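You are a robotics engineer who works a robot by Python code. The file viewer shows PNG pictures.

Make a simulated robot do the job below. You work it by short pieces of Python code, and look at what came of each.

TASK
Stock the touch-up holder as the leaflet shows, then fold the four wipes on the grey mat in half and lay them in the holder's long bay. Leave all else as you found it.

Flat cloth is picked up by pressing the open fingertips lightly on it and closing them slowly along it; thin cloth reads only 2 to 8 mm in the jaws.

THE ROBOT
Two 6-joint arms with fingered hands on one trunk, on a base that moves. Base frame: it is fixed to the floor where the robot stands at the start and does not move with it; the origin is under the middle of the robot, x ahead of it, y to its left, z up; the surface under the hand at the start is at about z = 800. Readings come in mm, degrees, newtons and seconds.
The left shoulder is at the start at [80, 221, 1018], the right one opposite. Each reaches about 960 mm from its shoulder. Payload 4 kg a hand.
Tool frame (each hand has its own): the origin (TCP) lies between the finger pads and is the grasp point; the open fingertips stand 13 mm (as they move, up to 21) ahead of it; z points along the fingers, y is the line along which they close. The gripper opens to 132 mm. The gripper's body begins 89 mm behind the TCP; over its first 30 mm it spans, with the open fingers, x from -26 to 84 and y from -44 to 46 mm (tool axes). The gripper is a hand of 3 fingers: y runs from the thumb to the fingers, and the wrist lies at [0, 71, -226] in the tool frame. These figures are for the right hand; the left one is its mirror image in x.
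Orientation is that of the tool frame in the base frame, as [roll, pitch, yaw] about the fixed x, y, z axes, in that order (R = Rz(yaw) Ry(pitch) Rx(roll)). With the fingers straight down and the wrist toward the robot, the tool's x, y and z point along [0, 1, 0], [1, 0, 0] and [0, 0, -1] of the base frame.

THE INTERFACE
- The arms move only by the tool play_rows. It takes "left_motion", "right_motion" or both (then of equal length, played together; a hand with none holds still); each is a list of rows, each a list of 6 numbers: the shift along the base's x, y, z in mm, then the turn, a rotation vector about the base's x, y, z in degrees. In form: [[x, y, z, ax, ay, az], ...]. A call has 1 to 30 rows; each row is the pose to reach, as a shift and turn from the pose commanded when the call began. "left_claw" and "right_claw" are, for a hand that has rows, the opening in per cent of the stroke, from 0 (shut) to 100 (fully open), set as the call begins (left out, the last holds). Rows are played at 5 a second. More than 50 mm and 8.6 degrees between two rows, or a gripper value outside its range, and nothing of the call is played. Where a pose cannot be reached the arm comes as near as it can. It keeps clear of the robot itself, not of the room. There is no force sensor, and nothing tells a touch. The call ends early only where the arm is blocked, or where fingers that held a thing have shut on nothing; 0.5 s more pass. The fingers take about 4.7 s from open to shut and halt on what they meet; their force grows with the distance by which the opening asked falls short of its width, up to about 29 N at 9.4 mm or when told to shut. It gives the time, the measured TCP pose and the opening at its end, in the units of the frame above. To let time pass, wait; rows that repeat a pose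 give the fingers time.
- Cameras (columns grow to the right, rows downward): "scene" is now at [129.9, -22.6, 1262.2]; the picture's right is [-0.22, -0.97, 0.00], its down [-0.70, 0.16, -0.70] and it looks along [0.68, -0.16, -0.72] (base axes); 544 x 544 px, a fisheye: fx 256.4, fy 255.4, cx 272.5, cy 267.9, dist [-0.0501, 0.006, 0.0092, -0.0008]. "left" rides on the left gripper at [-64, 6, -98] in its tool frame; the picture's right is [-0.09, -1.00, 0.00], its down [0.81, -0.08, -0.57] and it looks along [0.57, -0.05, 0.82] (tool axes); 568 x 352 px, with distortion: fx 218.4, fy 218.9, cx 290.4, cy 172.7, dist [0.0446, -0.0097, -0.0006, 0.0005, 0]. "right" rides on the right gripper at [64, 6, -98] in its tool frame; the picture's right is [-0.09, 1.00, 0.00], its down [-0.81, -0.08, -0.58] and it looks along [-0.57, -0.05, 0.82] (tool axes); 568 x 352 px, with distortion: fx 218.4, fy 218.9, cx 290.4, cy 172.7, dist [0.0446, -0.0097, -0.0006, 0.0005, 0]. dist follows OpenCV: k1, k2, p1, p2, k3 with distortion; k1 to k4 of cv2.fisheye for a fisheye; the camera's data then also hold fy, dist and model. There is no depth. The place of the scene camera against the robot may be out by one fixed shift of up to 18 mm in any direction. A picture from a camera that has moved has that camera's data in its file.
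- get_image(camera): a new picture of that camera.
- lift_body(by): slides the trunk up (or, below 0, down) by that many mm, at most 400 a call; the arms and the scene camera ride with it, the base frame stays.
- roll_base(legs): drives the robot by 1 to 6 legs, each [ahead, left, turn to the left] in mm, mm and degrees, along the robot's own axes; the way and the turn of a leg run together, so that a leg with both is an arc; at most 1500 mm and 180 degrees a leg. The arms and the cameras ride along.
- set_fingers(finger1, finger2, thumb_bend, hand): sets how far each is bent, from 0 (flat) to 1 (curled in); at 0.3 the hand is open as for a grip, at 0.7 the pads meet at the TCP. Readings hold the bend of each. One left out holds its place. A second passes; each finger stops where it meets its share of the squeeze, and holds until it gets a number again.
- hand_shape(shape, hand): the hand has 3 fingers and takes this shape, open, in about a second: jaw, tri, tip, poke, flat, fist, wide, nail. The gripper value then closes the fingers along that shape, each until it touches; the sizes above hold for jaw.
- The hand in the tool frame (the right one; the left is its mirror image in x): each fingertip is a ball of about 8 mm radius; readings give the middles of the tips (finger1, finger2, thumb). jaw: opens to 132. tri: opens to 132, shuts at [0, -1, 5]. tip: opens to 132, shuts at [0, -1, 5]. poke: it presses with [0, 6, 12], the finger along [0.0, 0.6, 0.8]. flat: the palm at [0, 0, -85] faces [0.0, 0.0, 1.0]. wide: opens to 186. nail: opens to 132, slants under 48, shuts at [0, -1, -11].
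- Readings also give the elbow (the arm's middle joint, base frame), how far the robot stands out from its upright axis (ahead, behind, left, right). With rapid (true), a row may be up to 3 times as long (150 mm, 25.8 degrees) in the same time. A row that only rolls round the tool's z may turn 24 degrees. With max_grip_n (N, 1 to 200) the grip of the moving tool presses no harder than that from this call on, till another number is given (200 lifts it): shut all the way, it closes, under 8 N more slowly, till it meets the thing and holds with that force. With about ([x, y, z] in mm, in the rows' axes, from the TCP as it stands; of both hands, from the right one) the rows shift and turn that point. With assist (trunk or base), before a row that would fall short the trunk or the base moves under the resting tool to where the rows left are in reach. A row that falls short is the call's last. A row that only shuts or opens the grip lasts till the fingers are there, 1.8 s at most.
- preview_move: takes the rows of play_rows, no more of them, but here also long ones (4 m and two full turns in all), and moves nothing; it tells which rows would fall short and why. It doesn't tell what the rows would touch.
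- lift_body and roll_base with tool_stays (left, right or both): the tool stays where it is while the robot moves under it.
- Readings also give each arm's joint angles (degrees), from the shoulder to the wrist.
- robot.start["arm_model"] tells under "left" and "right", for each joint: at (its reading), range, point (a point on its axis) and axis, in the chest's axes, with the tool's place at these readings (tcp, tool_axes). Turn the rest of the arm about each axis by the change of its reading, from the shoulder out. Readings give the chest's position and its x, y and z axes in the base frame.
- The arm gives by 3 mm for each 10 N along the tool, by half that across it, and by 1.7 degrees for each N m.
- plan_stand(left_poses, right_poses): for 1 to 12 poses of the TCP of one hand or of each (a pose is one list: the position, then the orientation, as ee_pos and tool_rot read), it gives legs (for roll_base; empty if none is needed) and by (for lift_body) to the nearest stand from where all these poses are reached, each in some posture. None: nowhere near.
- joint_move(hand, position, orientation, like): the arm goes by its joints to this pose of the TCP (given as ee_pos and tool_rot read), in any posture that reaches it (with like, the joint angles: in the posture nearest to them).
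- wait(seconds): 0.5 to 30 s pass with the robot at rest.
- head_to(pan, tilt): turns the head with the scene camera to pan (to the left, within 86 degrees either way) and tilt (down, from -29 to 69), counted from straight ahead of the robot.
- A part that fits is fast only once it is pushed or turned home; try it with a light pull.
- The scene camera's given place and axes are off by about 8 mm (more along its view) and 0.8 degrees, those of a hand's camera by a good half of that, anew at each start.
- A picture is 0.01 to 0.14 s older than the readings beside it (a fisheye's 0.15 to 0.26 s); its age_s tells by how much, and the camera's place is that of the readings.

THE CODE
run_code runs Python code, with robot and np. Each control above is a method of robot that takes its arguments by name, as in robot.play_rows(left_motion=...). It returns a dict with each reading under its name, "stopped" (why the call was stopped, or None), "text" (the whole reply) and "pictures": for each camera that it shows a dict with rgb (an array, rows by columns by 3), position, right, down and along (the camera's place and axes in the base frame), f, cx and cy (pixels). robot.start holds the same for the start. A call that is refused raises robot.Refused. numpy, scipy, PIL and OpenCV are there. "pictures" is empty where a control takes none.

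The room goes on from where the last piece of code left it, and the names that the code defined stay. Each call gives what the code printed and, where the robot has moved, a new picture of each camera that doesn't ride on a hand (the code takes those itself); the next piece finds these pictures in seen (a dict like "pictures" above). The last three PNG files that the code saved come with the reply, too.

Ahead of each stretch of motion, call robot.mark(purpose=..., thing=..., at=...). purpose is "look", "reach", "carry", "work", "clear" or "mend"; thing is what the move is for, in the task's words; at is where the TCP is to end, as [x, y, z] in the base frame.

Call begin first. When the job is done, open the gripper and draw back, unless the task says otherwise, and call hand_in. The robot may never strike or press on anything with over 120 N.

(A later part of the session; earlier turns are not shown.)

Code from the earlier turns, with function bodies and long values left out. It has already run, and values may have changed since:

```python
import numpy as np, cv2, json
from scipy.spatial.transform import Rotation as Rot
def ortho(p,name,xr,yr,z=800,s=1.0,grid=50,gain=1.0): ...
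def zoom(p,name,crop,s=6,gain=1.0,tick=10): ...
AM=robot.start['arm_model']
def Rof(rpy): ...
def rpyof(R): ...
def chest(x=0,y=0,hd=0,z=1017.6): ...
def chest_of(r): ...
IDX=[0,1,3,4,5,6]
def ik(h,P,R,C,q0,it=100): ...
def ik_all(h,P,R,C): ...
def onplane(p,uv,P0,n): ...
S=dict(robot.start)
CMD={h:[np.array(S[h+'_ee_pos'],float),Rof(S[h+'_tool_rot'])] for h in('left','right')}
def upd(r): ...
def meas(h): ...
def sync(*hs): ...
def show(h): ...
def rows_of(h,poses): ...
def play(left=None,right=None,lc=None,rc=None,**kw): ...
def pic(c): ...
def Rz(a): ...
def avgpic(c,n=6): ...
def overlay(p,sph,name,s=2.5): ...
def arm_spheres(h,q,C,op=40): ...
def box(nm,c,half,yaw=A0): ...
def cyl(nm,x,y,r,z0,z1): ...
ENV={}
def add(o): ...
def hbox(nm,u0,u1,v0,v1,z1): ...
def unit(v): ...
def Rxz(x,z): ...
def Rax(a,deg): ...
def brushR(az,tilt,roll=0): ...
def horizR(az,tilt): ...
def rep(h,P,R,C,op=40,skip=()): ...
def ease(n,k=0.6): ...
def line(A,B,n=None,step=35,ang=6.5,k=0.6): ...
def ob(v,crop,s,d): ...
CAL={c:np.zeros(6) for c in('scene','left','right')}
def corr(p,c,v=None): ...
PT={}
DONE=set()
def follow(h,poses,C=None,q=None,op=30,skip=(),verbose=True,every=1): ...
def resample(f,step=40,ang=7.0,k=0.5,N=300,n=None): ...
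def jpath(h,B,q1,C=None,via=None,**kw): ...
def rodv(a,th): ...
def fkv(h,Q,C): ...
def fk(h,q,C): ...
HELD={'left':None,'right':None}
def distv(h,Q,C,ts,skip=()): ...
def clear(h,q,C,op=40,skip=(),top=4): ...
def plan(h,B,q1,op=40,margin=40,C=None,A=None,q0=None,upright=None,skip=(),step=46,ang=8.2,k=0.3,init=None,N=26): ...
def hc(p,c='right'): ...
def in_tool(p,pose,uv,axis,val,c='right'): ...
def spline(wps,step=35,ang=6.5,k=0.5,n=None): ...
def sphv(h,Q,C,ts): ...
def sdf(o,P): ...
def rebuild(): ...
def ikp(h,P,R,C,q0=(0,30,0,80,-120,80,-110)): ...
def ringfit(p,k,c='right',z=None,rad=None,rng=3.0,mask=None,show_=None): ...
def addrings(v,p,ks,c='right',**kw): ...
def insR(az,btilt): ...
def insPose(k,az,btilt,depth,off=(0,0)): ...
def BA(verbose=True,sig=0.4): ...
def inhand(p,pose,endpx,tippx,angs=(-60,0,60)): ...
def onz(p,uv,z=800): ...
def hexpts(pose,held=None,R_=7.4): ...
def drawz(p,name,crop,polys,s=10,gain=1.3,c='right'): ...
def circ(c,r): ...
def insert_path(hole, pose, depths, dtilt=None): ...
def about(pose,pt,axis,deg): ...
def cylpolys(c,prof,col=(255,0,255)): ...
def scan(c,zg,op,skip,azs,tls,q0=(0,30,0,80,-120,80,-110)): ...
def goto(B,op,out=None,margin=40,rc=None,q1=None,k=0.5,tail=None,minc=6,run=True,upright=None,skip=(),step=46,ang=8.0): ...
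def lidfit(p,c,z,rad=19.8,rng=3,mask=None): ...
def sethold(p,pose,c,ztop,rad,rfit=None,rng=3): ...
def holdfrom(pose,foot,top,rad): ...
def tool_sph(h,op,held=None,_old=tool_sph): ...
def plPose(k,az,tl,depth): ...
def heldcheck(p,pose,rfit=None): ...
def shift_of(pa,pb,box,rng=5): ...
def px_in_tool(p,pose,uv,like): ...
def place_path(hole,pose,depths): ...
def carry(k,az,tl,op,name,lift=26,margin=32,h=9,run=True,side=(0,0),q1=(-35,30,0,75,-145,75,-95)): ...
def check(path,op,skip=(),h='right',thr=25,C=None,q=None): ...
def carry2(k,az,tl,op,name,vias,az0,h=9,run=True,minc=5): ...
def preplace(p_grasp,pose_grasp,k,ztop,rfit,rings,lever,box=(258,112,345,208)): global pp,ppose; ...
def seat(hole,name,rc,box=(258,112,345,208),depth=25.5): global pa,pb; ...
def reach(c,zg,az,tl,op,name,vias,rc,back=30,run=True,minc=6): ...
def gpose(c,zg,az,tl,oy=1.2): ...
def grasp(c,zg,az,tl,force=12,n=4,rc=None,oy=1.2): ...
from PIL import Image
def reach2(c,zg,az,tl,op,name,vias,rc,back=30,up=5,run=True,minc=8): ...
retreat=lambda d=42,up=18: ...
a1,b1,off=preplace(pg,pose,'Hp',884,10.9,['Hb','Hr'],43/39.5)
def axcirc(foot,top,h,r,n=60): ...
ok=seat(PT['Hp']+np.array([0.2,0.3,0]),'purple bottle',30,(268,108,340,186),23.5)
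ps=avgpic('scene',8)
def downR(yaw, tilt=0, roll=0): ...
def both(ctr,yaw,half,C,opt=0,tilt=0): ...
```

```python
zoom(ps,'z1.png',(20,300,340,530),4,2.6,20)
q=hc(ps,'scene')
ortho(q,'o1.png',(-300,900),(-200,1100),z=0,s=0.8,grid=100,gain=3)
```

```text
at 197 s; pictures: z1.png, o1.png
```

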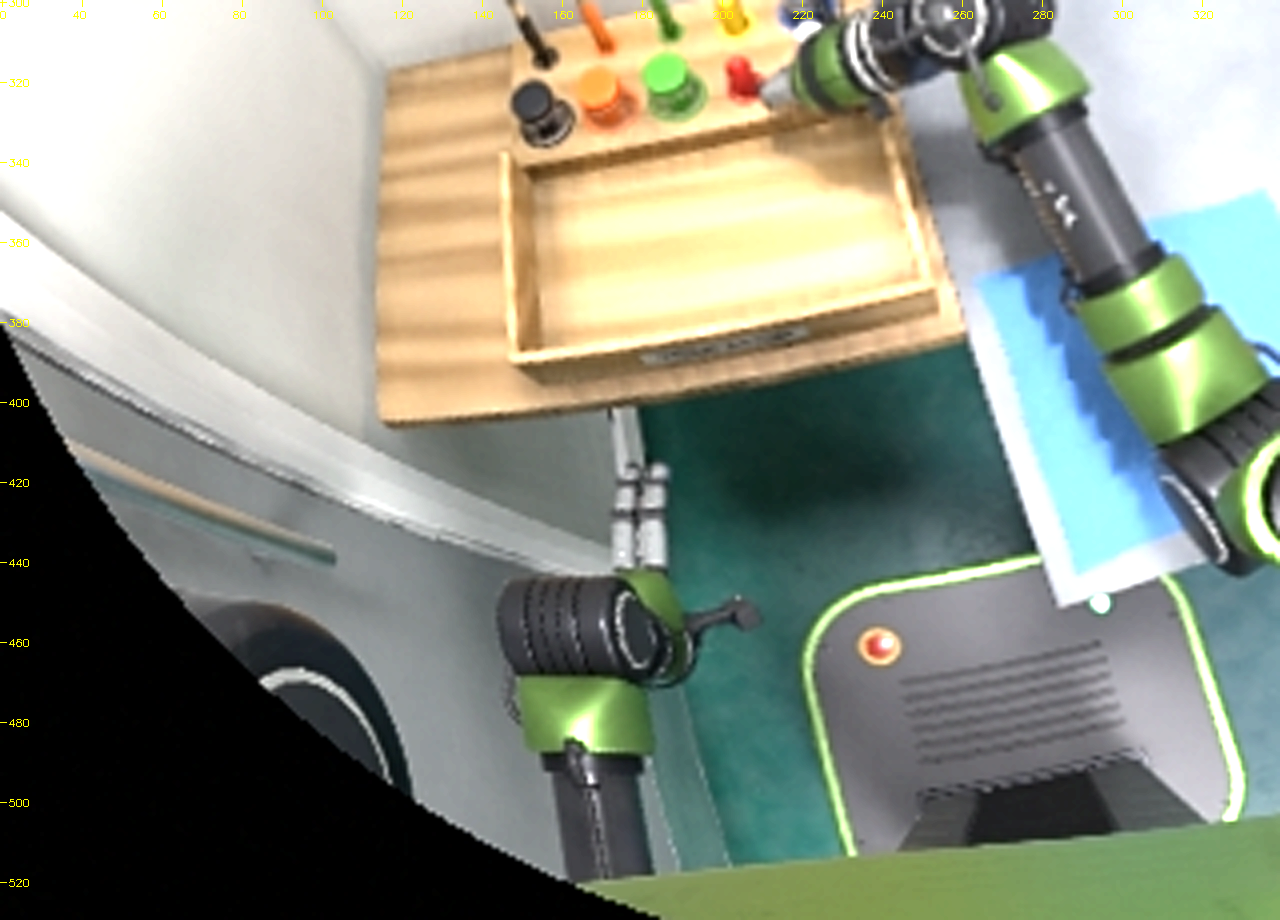

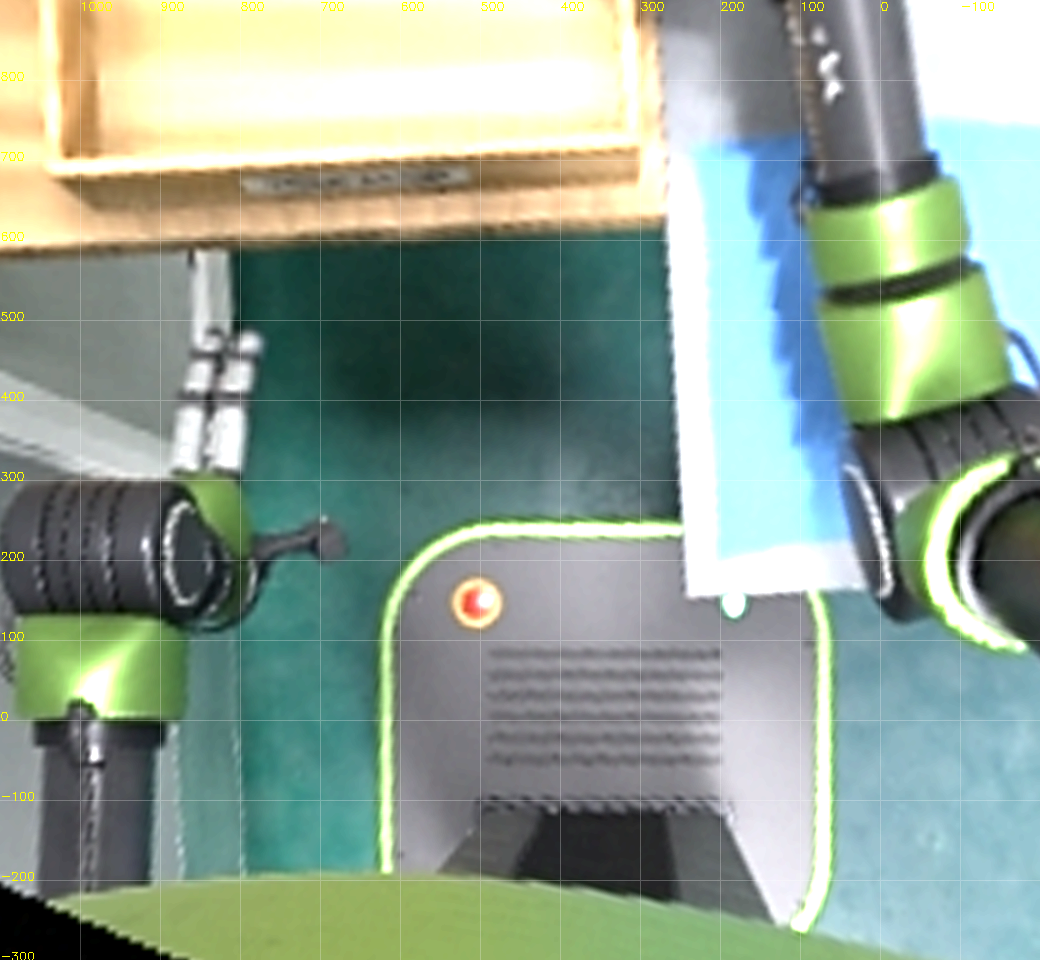

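```python
qs=hc(ps,'scene')
for uv in ((103,438),(36,410),(85,438)):
    for yy in (730,760,800): print(uv,yy,np.round(onplane(qs,uv,np.array([0,yy,0.]),np.array([0,1.,0]))) if True else 0)
QN=[-30,-10,0,110,-15,-70,-155]
def pair(ctr,yaw,half=93,tilt=0,toe=0):
    return {h:(np.array(ctr,float)+Rz(yaw)@[0,s*half,0],downR(yaw+s*toe,tilt)) for h,s in(('left',1),('right',-1))}
def rep(nm,PP,C):
    o=nm.ljust(12)
    for h in PP:
        q,e=ik(h,*PP[h],C,QN); pts=fk(h,q,C)[2]; o+=f' | {h[0]} {np.round(q[IDX]).astype(int)} e{e:.0f} elb{np.round(pts[3]).astype(int)} {clear(h,q,C,40,("tips","mat","side"),1)}'
    print(o)
for bz in (1360,1420):
    print(bz)
    for by in (140,200):
        C=chest(-10,by,0,bz); rep('blue %d'%by,pair((290,140,813),2.5),C); rep(' up',pair((300,140,950),2.5),C); rep(' fwd',pair((420,140,995),2.5),C)
    for by in (400,430):
        C=chest(-10,by,0,bz); rep('bay up %d'%by,pair((420,470,995),1.8),C); rep(' low',pair((490,470,820),1.8),C); rep(' low t20',pair((460,470,820),1.8,tilt=20),C)
    C=chest(-10,-397,0,bz); rep('green',pair((610,-397,813),1),C)
```

```text
(103, 438) 730 [[195. 730. 959.]]
(103, 438) 760 [[201. 760. 917.]]
(103, 438) 800 [[209. 800. 862.]]
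(36, 410) 730 [[ 199.  730. 1200.]]
(36, 410) 760 [[ 205.  760. 1175.]]
(36, 410) 800 [[ 214.  800. 1142.]]
(85, 438) 730 [[ 180.  730. 1037.]]
(85, 438) 760 [[ 185.  760. 1001.]]
(85, 438) 800 [[191. 800. 952.]]
1360
blue 140     | l [ -42  -29  129  -28  -72 -133] e0 elb[ -39  460 1013] [(72, 'hfront', 'thumb')] | r [ -39  -29  129  -24  -69 -141] e0 elb[ -42 -173 1013] [(232, 'hfront', 'lug')]
 up          | l [ -40  -20  147  -26  -96 -148] e4 elb[  2 419 994] [(113, 'hfront', 'thumb')] | r [ -37  -19  147  -22  -94 -153] e2 elb[   2 -133  993] [(252, 'shelf', 'cam')]
 fwd         | l [ -25    2  137  -18 -102 -162] e0 elb[117 339 987] [(134, 'hfront', 'f1')] | r [ -24    3  136  -14 -101 -166] e0 elb[122 -58 988] [(137, 'shelf', 'cam')]
blue 200     | l [ -53  -21  125  -32  -80 -125] e0 elb[  9 502 997] [(72, 'hfront', 'thumb')] | r [ -23  -34  132  -15  -61 -157] e0 elb[ -93  -90 1028] [(232, 'hfront', 'lug')]
 up          | l [ -51  -12  142  -32 -101 -141] e0 elb[ 45 453 986] [(116, 'hfront', 'thumb')] | r [ -22  -25  147  -12  -88 -165] e31 elb[ -45  -67 1004] [(257, 'shelf', 'cam')]
 fwd         | l [ -35    6  132  -24 -103 -155] e0 elb[134 376 992] [(134, 'hfront', 'f1')] | r [ -13    0  139   -7 -100 -172] e3 elb[108 -12 985] [(138, 'shelf', 'cam')]
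bay up 400   | l [ -12   -1  140   -9 -100 -171] e0 elb[102 614 985] [(66, 'lwall', 'elbow')] | r [ -35    7  130  -21 -102 -158] e0 elb[140 228 993] [(122, 'hfront', 'f2')]
 low         | l [ -10   -4  111   -8  -67 -168] e0 elb[ 83 619 984] [(23, 'hblock', 'thumb')] | r [ -29    4  102  -18  -70 -152] e0 elb[126 210 989] [(23, 'hblock', 'thumb')]
 low t20     | l [ -14  -20  118  -21  -42 -155] e0 elb[-20 644 995] [(3, 'hfront', 'f1')] | r [ -38  -10  110  -40  -53 -134] e0 elb[ 48 162 984] [(3, 'hfront', 'f2')]
bay up 430   | l [ -18    0  139  -13 -101 -167] e0 elb[108 639 985] [(42, 'lwall', 'elbow')] | r [ -30    5  133  -18 -101 -161] e0 elb[132 245 990] [(122, 'hfront', 'f2')]
 low         | l [ -15   -3  109  -11  -68 -163] e0 elb[ 89 646 984] [(23, 'hblock', 'thumb')] | r [ -25    2  104  -16  -69 -156] e0 elb[115 230 987] [(23, 'hblock', 'thumb')]
 low t20     | l [ -21  -19  117  -28  -45 -147] e0 elb[ -8 681 993] [(-7, 'lwall', 'elbow')] | r [ -33  -13  113  -36  -50 -138] e0 elb[ 32 184 986] [(3, 'hfront', 'f2')]
green        | l [ -15   16   85  -12  -63 -162] e0 elb[ 207 -214 1011] [(40, 'shelf', 'wrist')] | r [ -15   17   84  -10  -62 -164] e0 elb[ 210 -580 1012] [(43, 'shelf', 'wrist')]
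1420
blue 140     | l [ -42  -29  119  -30  -63 -128] e0 elb[ -38  460 1073] [(72, 'hfront', 'thumb')] | r [ -39  -28  119  -26  -60 -136] e0 elb[ -42 -173 1072] [(232, 'hfront', 'lug')]
 up          | l [ -40  -25  140  -26  -84 -142] e0 elb[ -23  440 1064] [(116, 'hfront', 'thumb')] | r [ -37  -24  140  -22  -82 -148] e0 elb[ -25 -154 1063] [(251, 'shelf', 'cam')]
 fwd         | l [ -25   -4  132  -18  -91 -158] e0 elb[  79  357 1043] [(134, 'hfront', 'f1')] | r [ -24   -4  131  -13  -89 -163] e0 elb[  83  -75 1044] [(137, 'shelf', 'cam')]
blue 200     | l [ -53  -22  115  -34  -71 -120] e0 elb[   8  504 1058] [(72, 'hfront', 'thumb')] | r [ -23  -33  122  -17  -51 -153] e0 elb[ -90  -89 1086] [(232, 'hfront', 'lug')]
 up          | l [ -51  -17  135  -31  -91 -135] e0 elb[  23  479 1051] [(116, 'hfront', 'thumb')] | r [ -22  -30  143  -13  -75 -162] e0 elb[ -73  -78 1076] [(251, 'shelf', 'cam')]
 fwd         | l [ -35    0  127  -23  -93 -151] e0 elb[ 102  399 1045] [(134, 'hfront', 'f1')] | r [ -13   -7  134   -7  -88 -172] e0 elb[  66  -22 1043] [(137, 'shelf', 'cam')]
bay up 400   | l [ -12   -8  135   -9  -88 -169] e0 elb[  58  624 1044] [(53, 'lwall', 'elbow')] | r [ -35    1  125  -20  -92 -154] e0 elb[ 108  206 1046] [(122, 'hfront', 'f1')]
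 low         | l [ -10   -5  101   -9  -58 -166] e0 elb[  77  620 1043] [(23, 'hblock', 'thumb')] | r [ -29    3   93  -20  -61 -148] e0 elb[ 121  208 1048] [(23, 'hblock', 'thumb')]
 low t20     | l [ -14  -20  108  -27  -32 -149] e0 elb[ -17  643 1054] [(3, 'hfront', 'f1')] | r [ -38  -10  100  -45  -46 -125] e0 elb[  49  163 1044] [(3, 'hfront', 'f2')]
bay up 430   | l [ -18   -7  134  -13  -89 -164] e0 elb[  66  652 1043] [(26, 'lwall', 'elbow')] | r [ -30   -1  128  -18  -91 -157] e0 elb[  97  225 1045] [(122, 'hfront', 'f2')]
 low         | l [ -15   -4  100  -12  -58 -161] e0 elb[  83  648 1044] [(23, 'hblock', 'thumb')] | r [ -25    1   95  -17  -60 -153] e0 elb[ 111  228 1046] [(23, 'hblock', 'thumb')]
 low t20     | l [ -21  -18  107  -34  -36 -139] e0 elb[  -5  680 1052] [(-6, 'lwall', 'elbow')] | r [ -33  -13  102  -42  -42 -129] e0 elb[  33  185 1046] [(3, 'hfront', 'f2')]
green        | l [ -15   16   74  -13  -53 -159] e0 elb[ 207 -214 1071] [(39, 'shelf', 'wrist')] | r [ -15   17   74  -11  -52 -162] e0 elb[ 210 -580 1072] [(42, 'shelf', 'wrist')]
at 197 s; pictures: none, as the robot has not moved
```

```python
add(cyl('bar',200,745,18,900,1300)); ENV['lwall']=box('lwall',(300,885,1000),(1000,100,1000),yaw=0)
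C1=chest(-10,175,0,1420)
q0=np.array(S['right_joint angles'],float)
PP=pair((290,140,900),2.5)
q1,e=ik('right',*PP['right'],C1,QN); print(np.round(q1),e)
for t in np.linspace(0,1,13):
    q=q0+(q1-q0)*t; p,R,pts,_=fk('right',q,C1); print(round(t,2),np.round(p),np.round(R[:,2],2),'wrist',np.round(pts[5]),clear('right',q,C1,45,(),2))
q0=np.array(S['left_joint angles'],float); q1,e=ik('left',*PP['left'],C1,QN); print(np.round(q0),np.round(q1),e)
for t in np.linspace(0,1,13):
    q=q0+(q1-q0)*t; p,R,pts,_=fk('left',q,C1); print(round(t,2),np.round(p),np.round(R[:,2],2),'wrist',np.round(pts[5]),clear('left',q,C1,100,(),2))
print(S['right_shape'],S['left_shape'],S['right_fingertips'],S['left_fingertips'],S['right_bend'],S['left_bend'])
```

```text
[ -30.  -32.    0.  135.  -19.  -68. -151.] 0.01728642863971764
0.0 [600. 198. 982.] [ 0.6  0.2 -0.8] wrist [ 493.   77. 1154.] [(108, 'wall', 'f1'), (136, 'hright', 'thumb')]
0.08 [ 600.  231. 1017.] [ 0.7  0.4 -0.6] wrist [ 470.   79. 1144.] [(108, 'wall', 'f1'), (144, 'pbot_in2', 'thumb')]
0.17 [ 597.  245. 1055.] [ 0.8  0.5 -0.5] wrist [ 447.   81. 1135.] [(112, 'wall', 'f1'), (164, 'shelf', 'wrist')]
0.25 [ 594.  240. 1089.] [ 0.8  0.5 -0.3] wrist [ 423.   81. 1128.] [(119, 'wall', 'f1'), (181, 'shelf', 'wrist')]
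0.33 [ 590.  220. 1113.] [ 0.9  0.4 -0.2] wrist [ 400.   80. 1122.] [(127, 'wall', 'f1'), (193, 'mat', 'elbow')]
0.42 [ 585.  190. 1121.] [ 0.9  0.3 -0.2] wrist [ 376.   79. 1118.] [(138, 'wall', 'f1'), (191, 'mat', 'elbow')]
0.5 [ 576.  154. 1112.] [ 0.9  0.2 -0.3] wrist [ 353.   76. 1114.] [(147, 'wall', 'thumb'), (173, 'shelf', 'cam')]
0.58 [ 560.  120. 1086.] [ 0.9  0.1 -0.4] wrist [ 330.   73. 1113.] [(153, 'shelf', 'cam'), (160, 'wall', 'thumb')]
0.67 [ 534.   90. 1048.] [ 0.8  0.  -0.5] wrist [ 308.   68. 1113.] [(145, 'shelf', 'cam'), (171, 'br1c', 'cam')]
0.75 [ 494.   69. 1003.] [ 0.7 -0.  -0.7] wrist [ 286.   63. 1114.] [(155, 'shelf', 'cam'), (167, 'mat', 'f2')]
0.83 [440.  56. 959.] [ 0.5 -0.  -0.9] wrist [ 264.   57. 1116.] [(128, 'mat', 'f2'), (186, 'shelf', 'cam')]
0.92 [373.  50. 922.] [ 0.3 -0.  -1. ] wrist [ 243.   51. 1120.] [(99, 'mat', 'f2'), (229, 'shelf', 'cam')]
1.0 [294.  47. 900.] [-0.  0. -1.] wrist [ 223.   44. 1126.] [(85, 'mat', 'thumb'), (250, 'side', 'thumb')]
[  0. -49.   0. 134.   0. -87.   0.] [ -49.  -24.    0.  131.  -31.  -81. -131.] 0.028922535829594562
0.0 [228. 396. 855.] [ 0.6 -0.  -0.8] wrist [ 147.  396. 1077.] [(97, 'hfront', 'f2'), (111, 'side', 'f2')]
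0.08 [247. 375. 860.] [ 0.6 -0.1 -0.8] wrist [ 159.  390. 1079.] [(82, 'hfront', 'f2'), (98, 'hright', 'f1')]
0.17 [261. 354. 864.] [ 0.6 -0.3 -0.8] wrist [ 171.  382. 1081.] [(77, 'hfront', 'f2'), (82, 'hright', 'f2')]
0.25 [269. 332. 867.] [ 0.5 -0.4 -0.8] wrist [ 182.  372. 1083.] [(78, 'hfront', 'f2'), (78, 'hright', 'f2')]
0.33 [273. 311. 870.] [ 0.5 -0.5 -0.8] wrist [ 191.  361. 1086.] [(71, 'mat', 'thumb'), (89, 'hfront', 'f2')]
0.42 [274. 293. 872.] [ 0.3 -0.5 -0.8] wrist [ 200.  348. 1089.] [(60, 'mat', 'thumb'), (86, 'side', 'thumb')]
0.5 [273. 278. 873.] [ 0.2 -0.5 -0.8] wrist [ 207.  334. 1093.] [(51, 'mat', 'thumb'), (79, 'side', 'thumb')]
0.58 [272. 266. 875.] [ 0.1 -0.5 -0.9] wrist [ 213.  318. 1098.] [(46, 'mat', 'thumb'), (74, 'side', 'thumb')]
0.67 [271. 256. 877.] [ 0.1 -0.4 -0.9] wrist [ 217.  302. 1102.] [(46, 'mat', 'thumb'), (67, 'hfront', 'thumb')]
0.75 [271. 249. 880.] [-0.  -0.3 -0.9] wrist [ 220.  285. 1107.] [(51, 'mat', 'thumb'), (58, 'hfront', 'thumb')]
0.83 [274. 244. 884.] [-0.  -0.2 -1. ] wrist [ 220.  267. 1113.] [(58, 'hfront', 'thumb'), (58, 'hright', 'thumb')]
0.92 [279. 239. 891.] [-0.  -0.1 -1. ] wrist [ 219.  248. 1119.] [(65, 'hfront', 'thumb'), (65, 'hright', 'thumb')]
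1.0 [286. 233. 900.] [ 0.  0. -1.] wrist [ 215.  230. 1126.] [(77, 'hfront', 'thumb'), (77, 'hright', 'thumb')]
jaw jaw [[12.2, 28.1, 4.7], [-12.1, 26.7, 5.4], [0.4, -28.9, 4.0]] [[-12.1, 74.1, 5.5], [11.1, 74.2, 5.1], [0.5, -75.1, 3.6]] [0.58, 0.58, 0.58] [0.3, 0.3, 0.3]
at 197 s; pictures: none, as the robot has not moved
```

```python
P=meas('right')[0]
robot.mark(purpose='clear',thing='purple bottle',at=[float(P[0]),float(P[1]),float(P[2]+120)])
r=upd(robot.lift_body(by=120)); sync(); show('right'); show('left')
ph=avgpic('right',4); ps_h=avgpic('scene',4)
Image.fromarray(ph['rgb']).resize((1136,704),Image.LANCZOS).save('r.png')
robot.mark(purpose='reach',thing='blue wipe',at=[294.,47.,814.])
if not r['stopped']:
    r=upd(robot.roll_base(legs=[[0,-165,0]])); sync(); show('right'); show('left'); print(S['robot x, y, heading'])
ps=avgpic('scene',6)
ortho(hc(ps,'scene'),'o1.png',(100,800),(-600,700),z=802,s=1.1,grid=50,gain=1.4)
```

```text
right t 199.4 pos [600.9 357.1 979. ] rot [178.4, -40.5, 24.7] open 39.6 | err [0. 0. 0.] [0. 0. 0.] q [-16.1, 11.1, 0.0, 100.9, -135.4, 81.2, -108.0] chest [-8.5, 338.2, 1420.4]
left t 199.4 pos [230.4 557.4 853.5] rot [142.6, 0.1, 89.7] open 131.8 | err [0. 0. 0.] [0. 0. 0.] q [0.1, -49.3, 0.0, 133.7, 0.1, -87.0, 0.0] chest [-8.5, 338.2, 1420.4]
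right t 201.4 pos [600.1 188.9 979.7] rot [178.6, -40.6, 24.6] open 39.6 | err [0. 0. 0.] [0. 0. 0.] q [-16.1, 11.0, 0.0, 101.0, -135.4, 81.2, -108.0] chest [-9.3, 169.6, 1420.3]
left t 201.4 pos [229.4 389.3 854.9] rot [142.7, 0.0, 89.8] open 131.8 | err [0. 0. 0.] [0. 0. 0.] q [-0.1, -49.3, 0.0, 133.9, 0.1, -87.2, 0.1] chest [-9.3, 169.6, 1420.3]
[-12.2, 170.9, -0.3]
at 201 s; pictures: scene, r.png, o1.png
```

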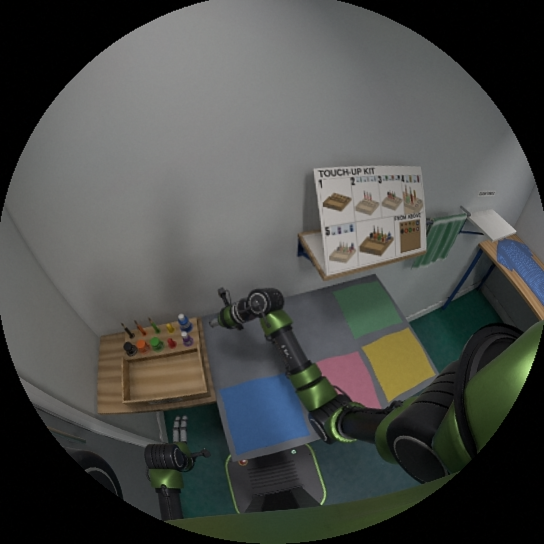

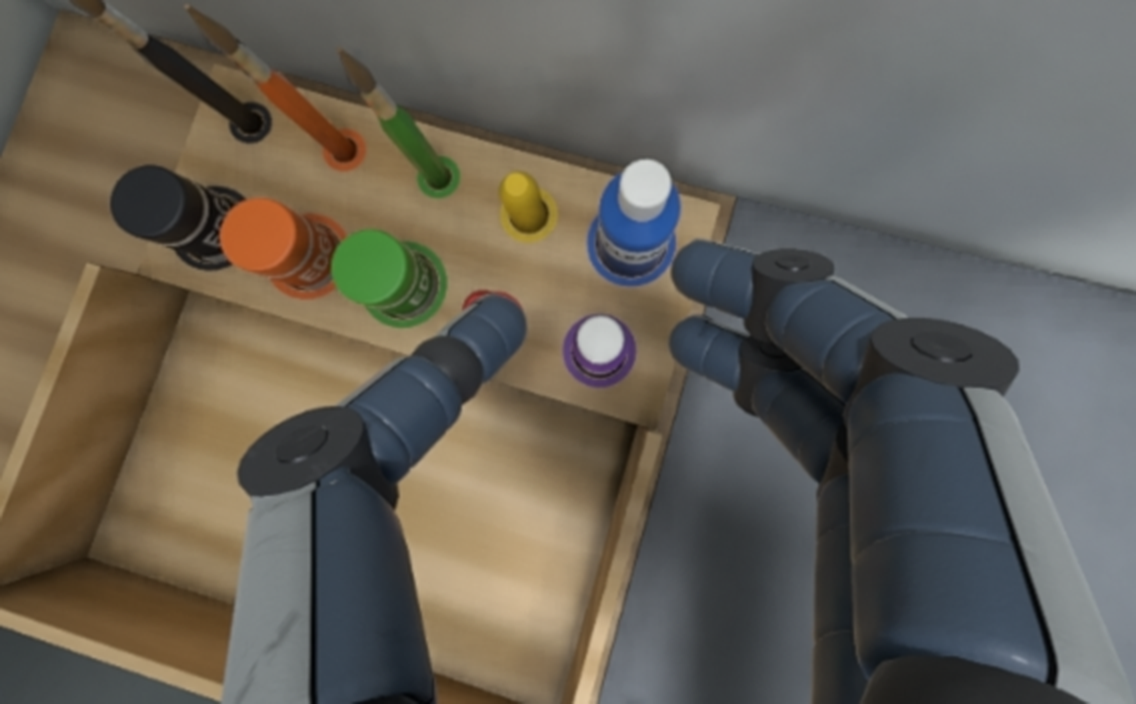

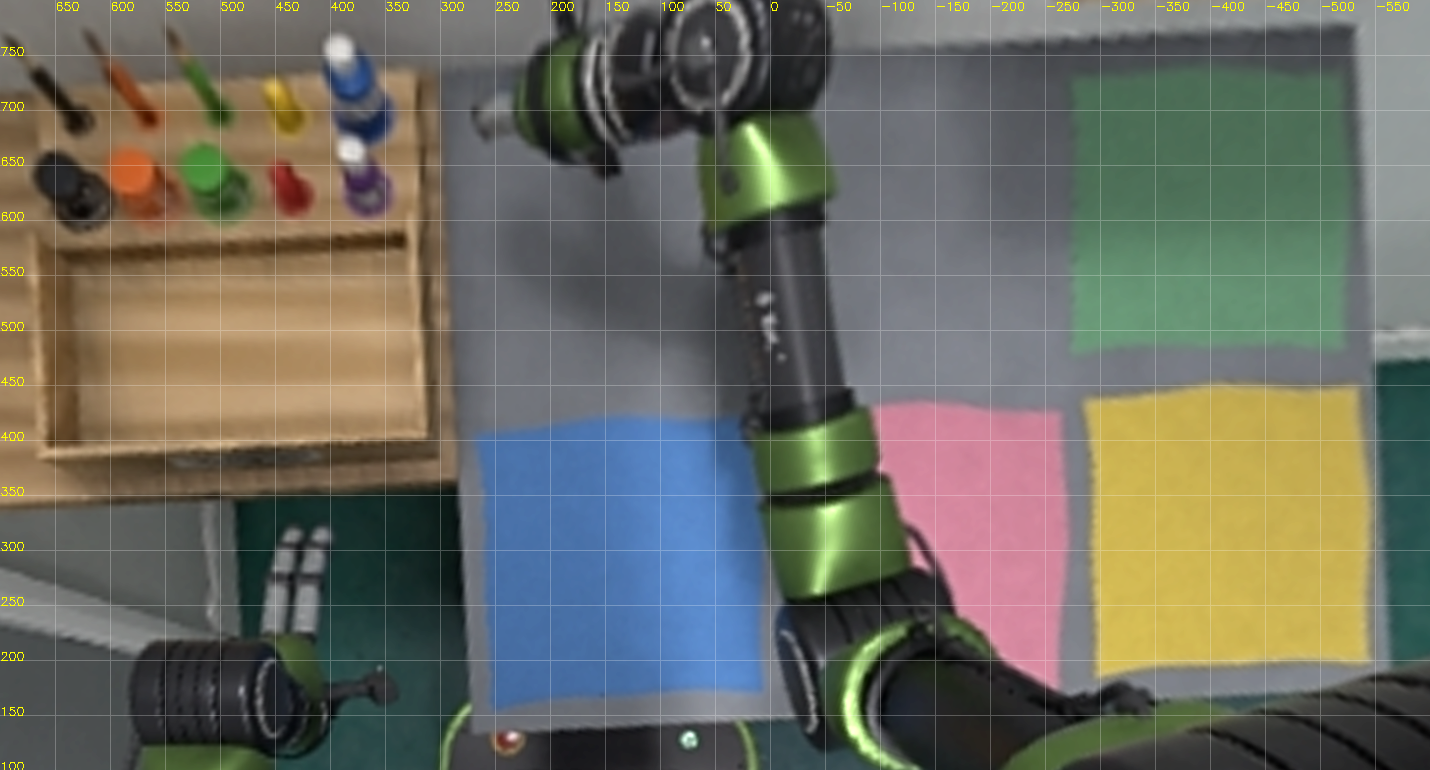

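```python
HUE={'blue':(100,115),'pink':(160,178),'yellow':(18,32),'green':(58,80)}
SAT={'blue':90,'pink':60,'yellow':80,'green':55}
def wmask(p,cam,col,xr,yr,z=802.5,s=2):
    raw=ortho(hc(p,cam),None,xr,yr,z=z,s=s,grid=0)
    hsv=cv2.cvtColor(cv2.GaussianBlur(raw,(0,0),1),cv2.COLOR_RGB2HSV)
    m=(hsv[...,0]>=HUE[col][0])&(hsv[...,0]<=HUE[col][1])&(hsv[...,1]>SAT[col])&(hsv[...,2]>35)
    m=cv2.morphologyEx(m.astype(np.uint8),cv2.MORPH_OPEN,np.ones((5,5),np.uint8))
    n,lab,st,_=cv2.connectedComponentsWithStats(m); k=1+st[1:,4].argmax(); return raw,(lab==k)
def wipe(p,cam,col,xr,yr,z=802.5,s=2,name='o1.png'):
    raw,m=wmask(p,cam,col,xr,yr,z,s)
    cn=max(cv2.findContours(m.astype(np.uint8),cv2.RETR_EXTERNAL,cv2.CHAIN_APPROX_NONE)[0],key=len)[:,0]
    P=np.c_[xr[1]-cn[:,1]/s,yr[1]-cn[:,0]/s]
    cor={k:P[(P@np.array(d)).argmax()] for k,d in(('FL',(1,1)),('FR',(1,-1)),('NL',(-1,1)),('NR',(-1,-1)))}
    I,J=np.nonzero(m); ctr=np.array([xr[1]-I.mean()/s,yr[1]-J.mean()/s])
    print(col,'corners',{k:np.round(v,1).tolist() for k,v in cor.items()},'centroid',np.round(ctr,1),'sqrt area %.1f'%(np.sqrt(m.sum())/s))
    for dy in(110,93,50,0,-50,-93,-110):
        j=int(round((yr[1]-ctr[1]-dy)*s)); i=np.nonzero(m[:,j])[0]
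        if len(i): print('   y %.0f: x %.1f..%.1f mid %.1f len %.1f'%(ctr[1]+dy,xr[1]-i.max()/s,xr[1]-i.min()/s,xr[1]-(i.max()+i.min())/2/s,(i.max()-i.min())/s))
    i=int(round((xr[1]-ctr[0])*s)); j=np.nonzero(m[i])[0]; print('   at x %.0f: y %.1f..%.1f'%(ctr[0],yr[1]-j.max()/s,yr[1]-j.min()/s))
    im=np.clip(raw*1.3,0,255).astype(np.uint8); cv2.polylines(im,[cn.reshape(-1,1,2)],True,(255,255,255),1)
    if name: Image.fromarray(im).save(name)
    return cor,ctr,P
W=wipe(ps,'scene','blue',(120,460),(-10,300))
W=wipe(ps,'scene','yellow',(160,470),(-560,-270),name='o2.png')
W=wipe(ps,'scene','green',(460,770),(-560,-250),name='o3.png')
```

```text
blue corners {'FL': [404.0, 266.0], 'FR': [417.5, 25.5], 'NL': [156.5, 251.5], 'NR': [172.0, 10.0]} centroid [292.  135.4] sqrt area 248.8
   y 245: x 155.5..407.0 mid 281.2 len 251.5
   y 228: x 160.0..409.5 mid 284.8 len 249.5
   y 185: x 166.0..415.5 mid 290.8 len 249.5
   y 135: x 168.0..421.5 mid 294.8 len 253.5
   y 85: x 173.0..419.0 mid 296.0 len 246.0
   y 42: x 173.0..420.5 mid 296.8 len 247.5
   y 25: x 172.0..417.5 mid 294.8 len 245.5
   at x 292: y 7.5..260.0
yellow corners {'FL': [435.5, -290.5], 'FR': [442.0, -533.0], 'NL': [188.0, -297.5], 'NR': [199.5, -538.0]} centroid [ 320.7 -416.4] sqrt area 249.7
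   y -306: x 186.5..438.0 mid 312.2 len 251.5
   y -323: x 190.0..439.5 mid 314.8 len 249.5
   y -366: x 195.5..445.0 mid 320.2 len 249.5
   y -416: x 196.5..450.0 mid 323.2 len 253.5
   y -466: x 199.5..447.5 mid 323.5 len 248.0
   y -509: x 199.5..447.0 mid 323.2 len 247.5
   y -526: x 198.0..447.0 mid 322.5 len 249.0
   at x 321: y -545.0..-291.5
green corners {'FL': [725.5, -279.5], 'FR': [724.5, -513.5], 'NL': [484.5, -277.0], 'NR': [486.5, -514.0]} centroid [ 609.4 -398.7] sqrt area 243.8
   y -289: x 483.0..727.5 mid 605.2 len 244.5
   y -306: x 486.0..728.5 mid 607.2 len 242.5
   y -349: x 488.5..732.5 mid 610.5 len 244.0
   y -399: x 487.5..736.0 mid 611.8 len 248.5
   y -449: x 489.5..733.0 mid 611.2 len 243.5
   y -492: x 487.0..729.5 mid 608.2 len 242.5
   y -509: x 486.0..728.5 mid 607.2 len 242.5
   at x 609: y -524.0..-277.5
at 201 s; pictures: o1.png, o2.png, o3.png
```

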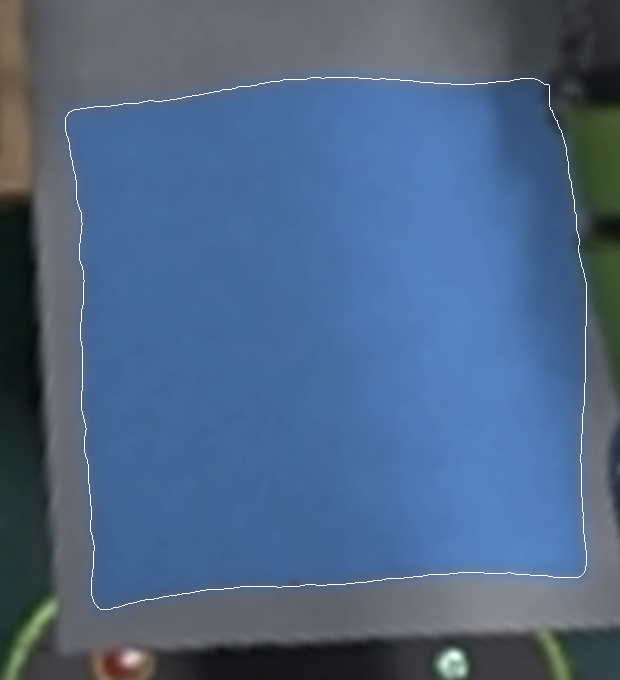

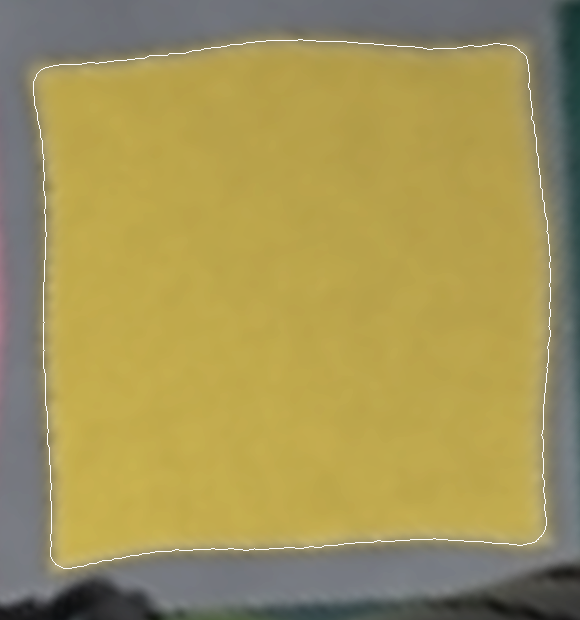

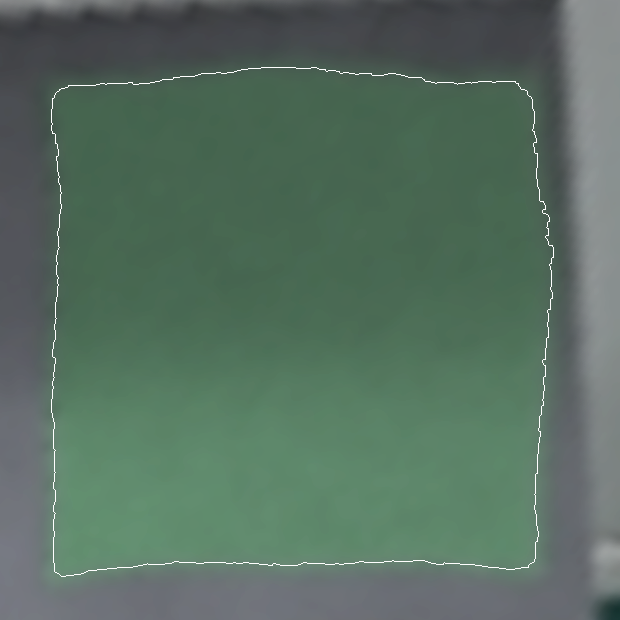

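```python
C=chest_of(S)
PP=pair((291,135,885),3.6,half=93)
qR,e=ik('right',*PP['right'],C,QN); qL,e2=ik('left',*PP['left'],C,QN); print(np.round(qR),np.round(qL),e,e2)
robot.mark(purpose='reach',thing='blue wipe',at=[float(PP['right'][0][0]),float(PP['right'][0][1]),814.])
r=upd(robot.joint_move(hand='right',position=list(map(float,PP['right'][0])),orientation=list(map(float,rpyof(PP['right'][1]))),like=list(map(float,qR))))
sync('right'); show('right'); print(r['text'][:300])
```

```text
[ -30.  -31.    0.  133.  -18.  -66. -152.] [ -49.  -24.    0.  129.  -31.  -79. -128.] 0.00629200027435626 0.020906331369241995
right t 206.1 pos [297.2  42.4 885.5] rot [-180.0, 0.0, -86.3] open 39.6 | err [0. 0. 0.] [0. 0. 0.] q [-29.3, -31.1, 0.0, 132.7, -17.5, -65.4, -152.6] chest [-10.9, 171.1, 1420.3]
t: 206.1
left_ee_pos: [228.3, 390.4, 854.9]
left_tool_rot: [142.6, 0.1, 89.7]
left_opening: 131.8
left_shape: jaw
left_bend: [0.3, 0.3, 0.3]
left_fingertips: [[-12.1, 74.1, 5.5], [11.1, 74.2, 5.1], [0.5, -75.1, 3.6]]
left_joint angles: [0.0, -49.4, 0.0, 133.9, 0.1, -87.2, 0.1]
left_elbow: [-189.0, 3
at 206 s; pictures: scene
```

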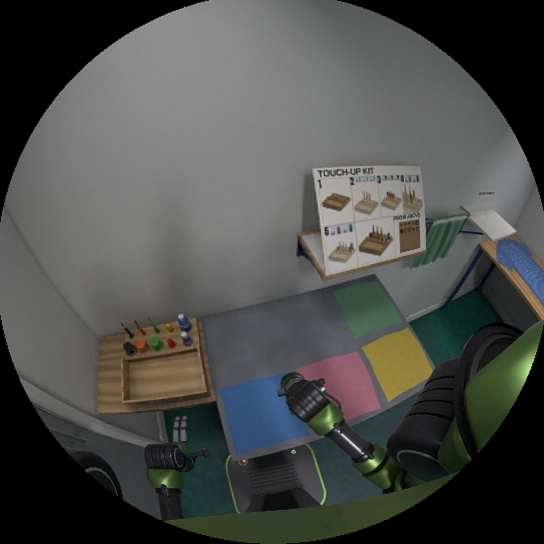

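```python
C=chest_of(S)
q0=np.array(S['left_joint angles'],float); qL,e2=ik('left',*PP['left'],C,QN)
P0=meas('left'); F0=fk('left',q0,C)
def fpath(s):
    p,R=fk('left',q0+(qL-q0)*s,C)[:2]
    p=p+(P0[0]-F0[0])*(1-s)+np.array([0,0,22*np.sin(np.pi*s)]); dR=Rot.from_matrix(P0[1]@F0[1].T).as_rotvec()*(1-s)
    return p,Rot.from_rotvec(dR).as_matrix()@R
path=resample(fpath,step=45,ang=8,k=0.4); path[-1]=PP['left']
check(path,90,h='left'); pv=robot.preview_move(left_motion=rows_of('left',path[:30]))['text'].split('\n')[0]; print(pv)
robot.mark(purpose='reach',thing='blue wipe',at=[float(PP['left'][0][0]),float(PP['left'][0][1]),814.])
if 'every row' in pv: play(left=path,lc=34)
show('left'); show('right'); print(S['left_fingertips'],S['right_fingertips'])
pl=avgpic('left',4); pr=avgpic('right',4)
Image.fromarray(np.concatenate([pl['rgb'],pr['rgb']],0)).resize((1136,1408),Image.LANCZOS).save('h.png')
```

```text
left 28 rows; near: [] qmin [ -49.  -49.  128.  -31.  -88. -128.] qmax [ -1. -24. 135.  -1. -79.  -3.] ikerr 0.0
every row is in reach
left t 212.2 pos [284.6 228.8 884.7] rot [179.8, 0.3, -86.3] open 43.9 | err [-0.6  1.  -0.3] [0.3 0.2 0.1] q [-49.1, -24.3, 0.0, 128.6, -31.5, -79.7, -128.1] chest [-9.9, 171.0, 1420.2]
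right t 212.2 pos [297.8  42.4 885.2] rot [179.9, 0.0, -86.3] open 39.6 | err [ 0.6  0.  -0.3] [-0.   0.1 -0. ] q [-29.3, -31.1, 0.0, 132.7, -17.5, -65.5, -152.6] chest [-9.9, 171.0, 1420.2]
[[-11.1, 30.1, 5.4], [12.1, 30.2, 5.0], [0.2, -32.2, 3.8]] [[11.6, 26.3, 5.3], [-11.7, 28.1, 4.8], [0.4, -28.9, 4.0]]
at 212 s; pictures: scene, h.png
```

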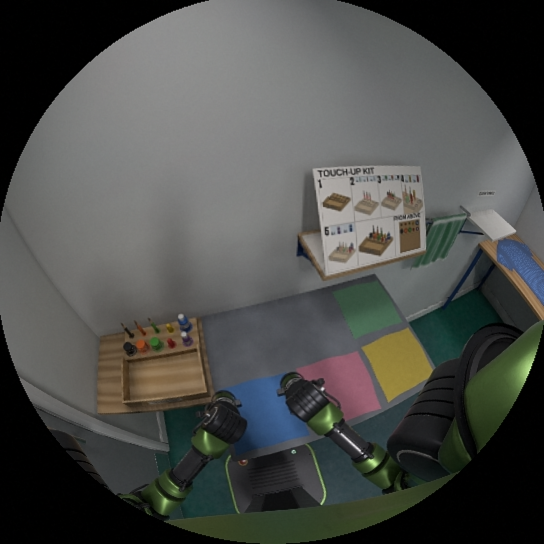

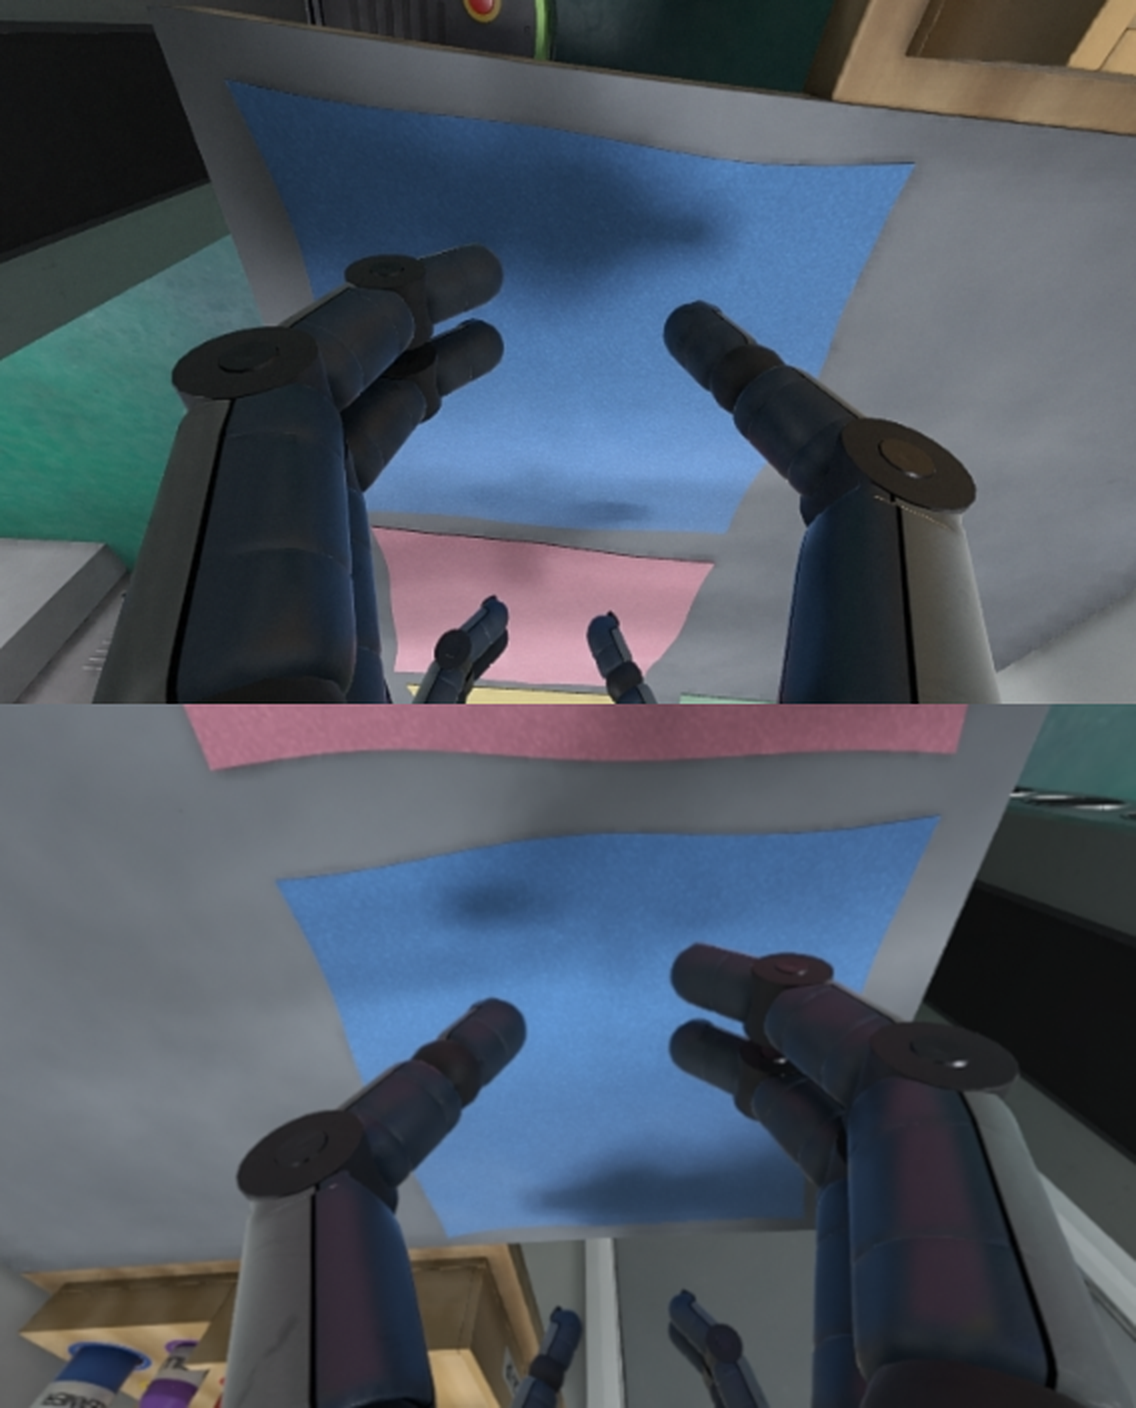

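```python
qr=hc(pr,'right'); ql=hc(pl,'left')
for nm,uv in(('FR',(138,88.3)),('NR',(470.3,55.3)),('FL',(223.8,266)),('pinkFL',(105,32.8)),('pinkNL',(477.5,24))): print('R',nm,np.round(onz(qr,uv,802.3),1))
for nm,uv in(('NL',(113.3,40.3)),('FL',(457.5,80.8)),('FR',(362,267))): print('L',nm,np.round(onz(ql,uv,802.3),1))
a=ortho(qr,None,(130,450),(-20,290),z=802.3,s=2,grid=0); b=ortho(ql,None,(130,450),(-20,290),z=802.3,s=2,grid=0)
ortho(qr,'o1.png',(130,450),(-20,290),z=802.3,s=2.5,grid=25,gain=1.2); ortho(ql,'o2.png',(130,450),(-20,290),z=802.3,s=2.5,grid=25,gain=1.2)
print(CAL)
```

```text
R FR [[422.1  22.9 802.3]]
R NR [[170.9   7.3 802.3]]
R FL [[405.2 271.1 802.3]]
R pinkFL [[428.1 -13.4 802.3]]
R pinkNL [[174.7 -11.3 802.3]]
L NL [[155.5 257.9 802.3]]
L FL [[407.2 271.6 802.3]]
L FR [[420.4  23.  802.3]]
{'scene': array([12.5, -1.3, -7.5,  0. , -0.2,  0.7]), 'left': array([ 0., -0., -0., -0., -0., -0.]), 'right': array([-5.5,  0.9, -1.6, -0.4,  0.2,  0.1])}
at 212 s; pictures: o1.png, o2.png
```

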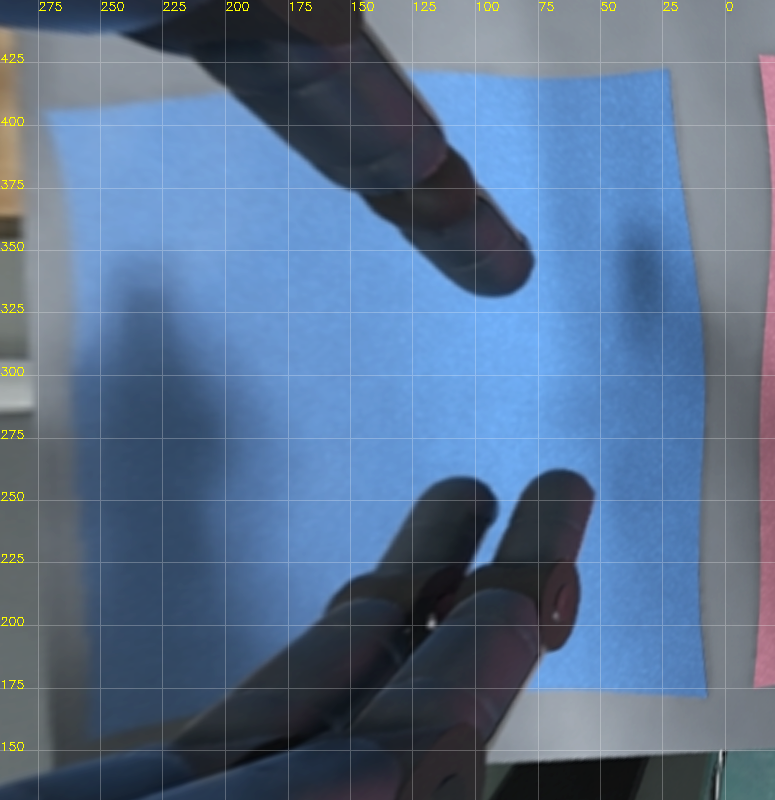

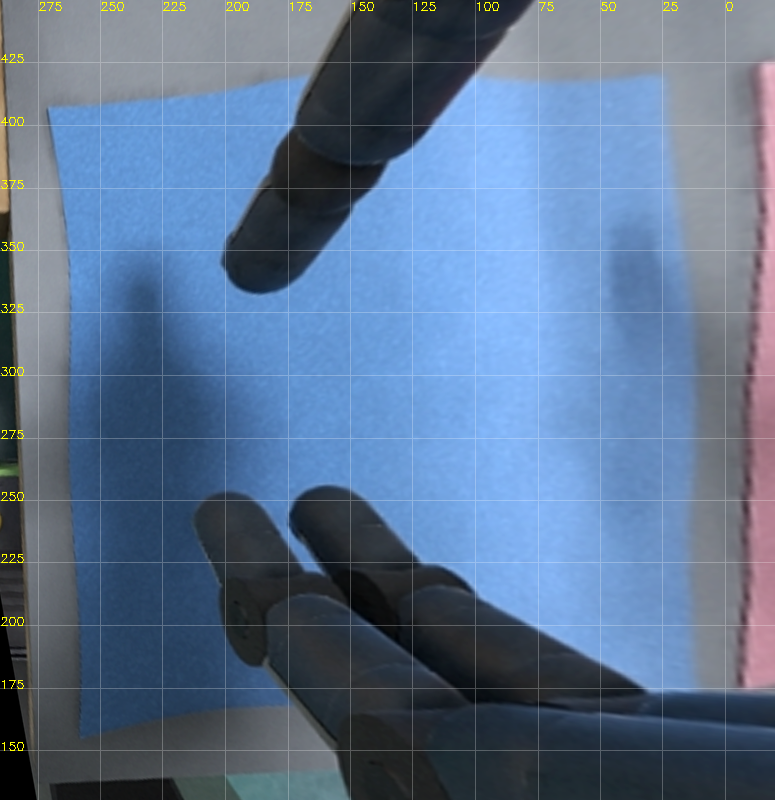

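```python
def pinchpose(pl_,pr_,z,tilt=-1.1):
    d=np.array(pl_,float)-pr_; yaw=np.degrees(np.arctan2(-d[0],d[1])); R=downR(yaw,tilt); o={}
    for h,p in(('left',pl_),('right',pr_)): o[h]=(np.r_[p[0],p[1],z]-R@np.array([0,-0.7,0])-np.r_[(R[:,2]*4.5)[:2],0],R)
    return o
def two(A,B,n=None,k=0.6,**kw):
    n=n or max(len(line(A[h],B[h],k=k,**kw)) for h in A); return {h:line(A[h],B[h],n=n,k=k) for h in A}
def errs(): return {h:meas(h)[0]-CMD[h][0] for h in('left','right')}
def hands(name='h.png',n=3,flip=True):
    global pl,pr
    pl=avgpic('left',n); pr=avgpic('right',n)
    im=np.concatenate([pl['rgb'],pr['rgb']],0)
    if flip: im=np.concatenate([pl['rgb'][::-1,::-1],pr['rgb'][::-1,::-1]],0)
    im=np.clip(im*1.25,0,255).astype(np.uint8)
    Image.fromarray(im).resize((1136,1408),Image.LANCZOS).save(name)
E0=errs(); print(E0)
G=pinchpose((284,229),(296,43),814.5)
G={h:(G[h][0]-E0[h]*0.7,G[h][1]) for h in G}
T=two({h:CMD[h] for h in G},G,n=7,k=1.0)
r=play(left=T['left'],right=T['right'],lc=34,rc=34); show('left'); show('right'); print(S['left_fingertips'],S['right_fingertips'])
hands()
```

```text
{'left': array([-0.6,  1. , -0.3]), 'right': array([ 0.6,  0. , -0.3])}
left t 213.8 pos [283.5 229.6 815.3] rot [178.6, 0.1, -86.2] open 43.6 | err [-0.3  1.3  0.6] [0.1 0.3 0.1] q [-48.2, -24.5, 0.0, 117.4, -31.8, -70.0, -122.8] chest [-10.0, 171.1, 1420.3]
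right t 213.8 pos [295.8  43.2 815.1] rot [178.8, 0.2, -86.2] open 44.6 | err [0.8 0.2 0.4] [0.2 0.1 0.1] q [-28.9, -30.6, 0.0, 120.9, -18.5, -55.5, -149.3] chest [-10.0, 171.1, 1420.3]
[[-11.1, 30.1, 5.4], [12.1, 30.2, 5.0], [0.6, -31.2, 3.9]] [[12.1, 30.3, 4.7], [-12.6, 29.3, 4.8], [-0.5, -31.0, 3.7]]
at 214 s; pictures: scene, h.png
```

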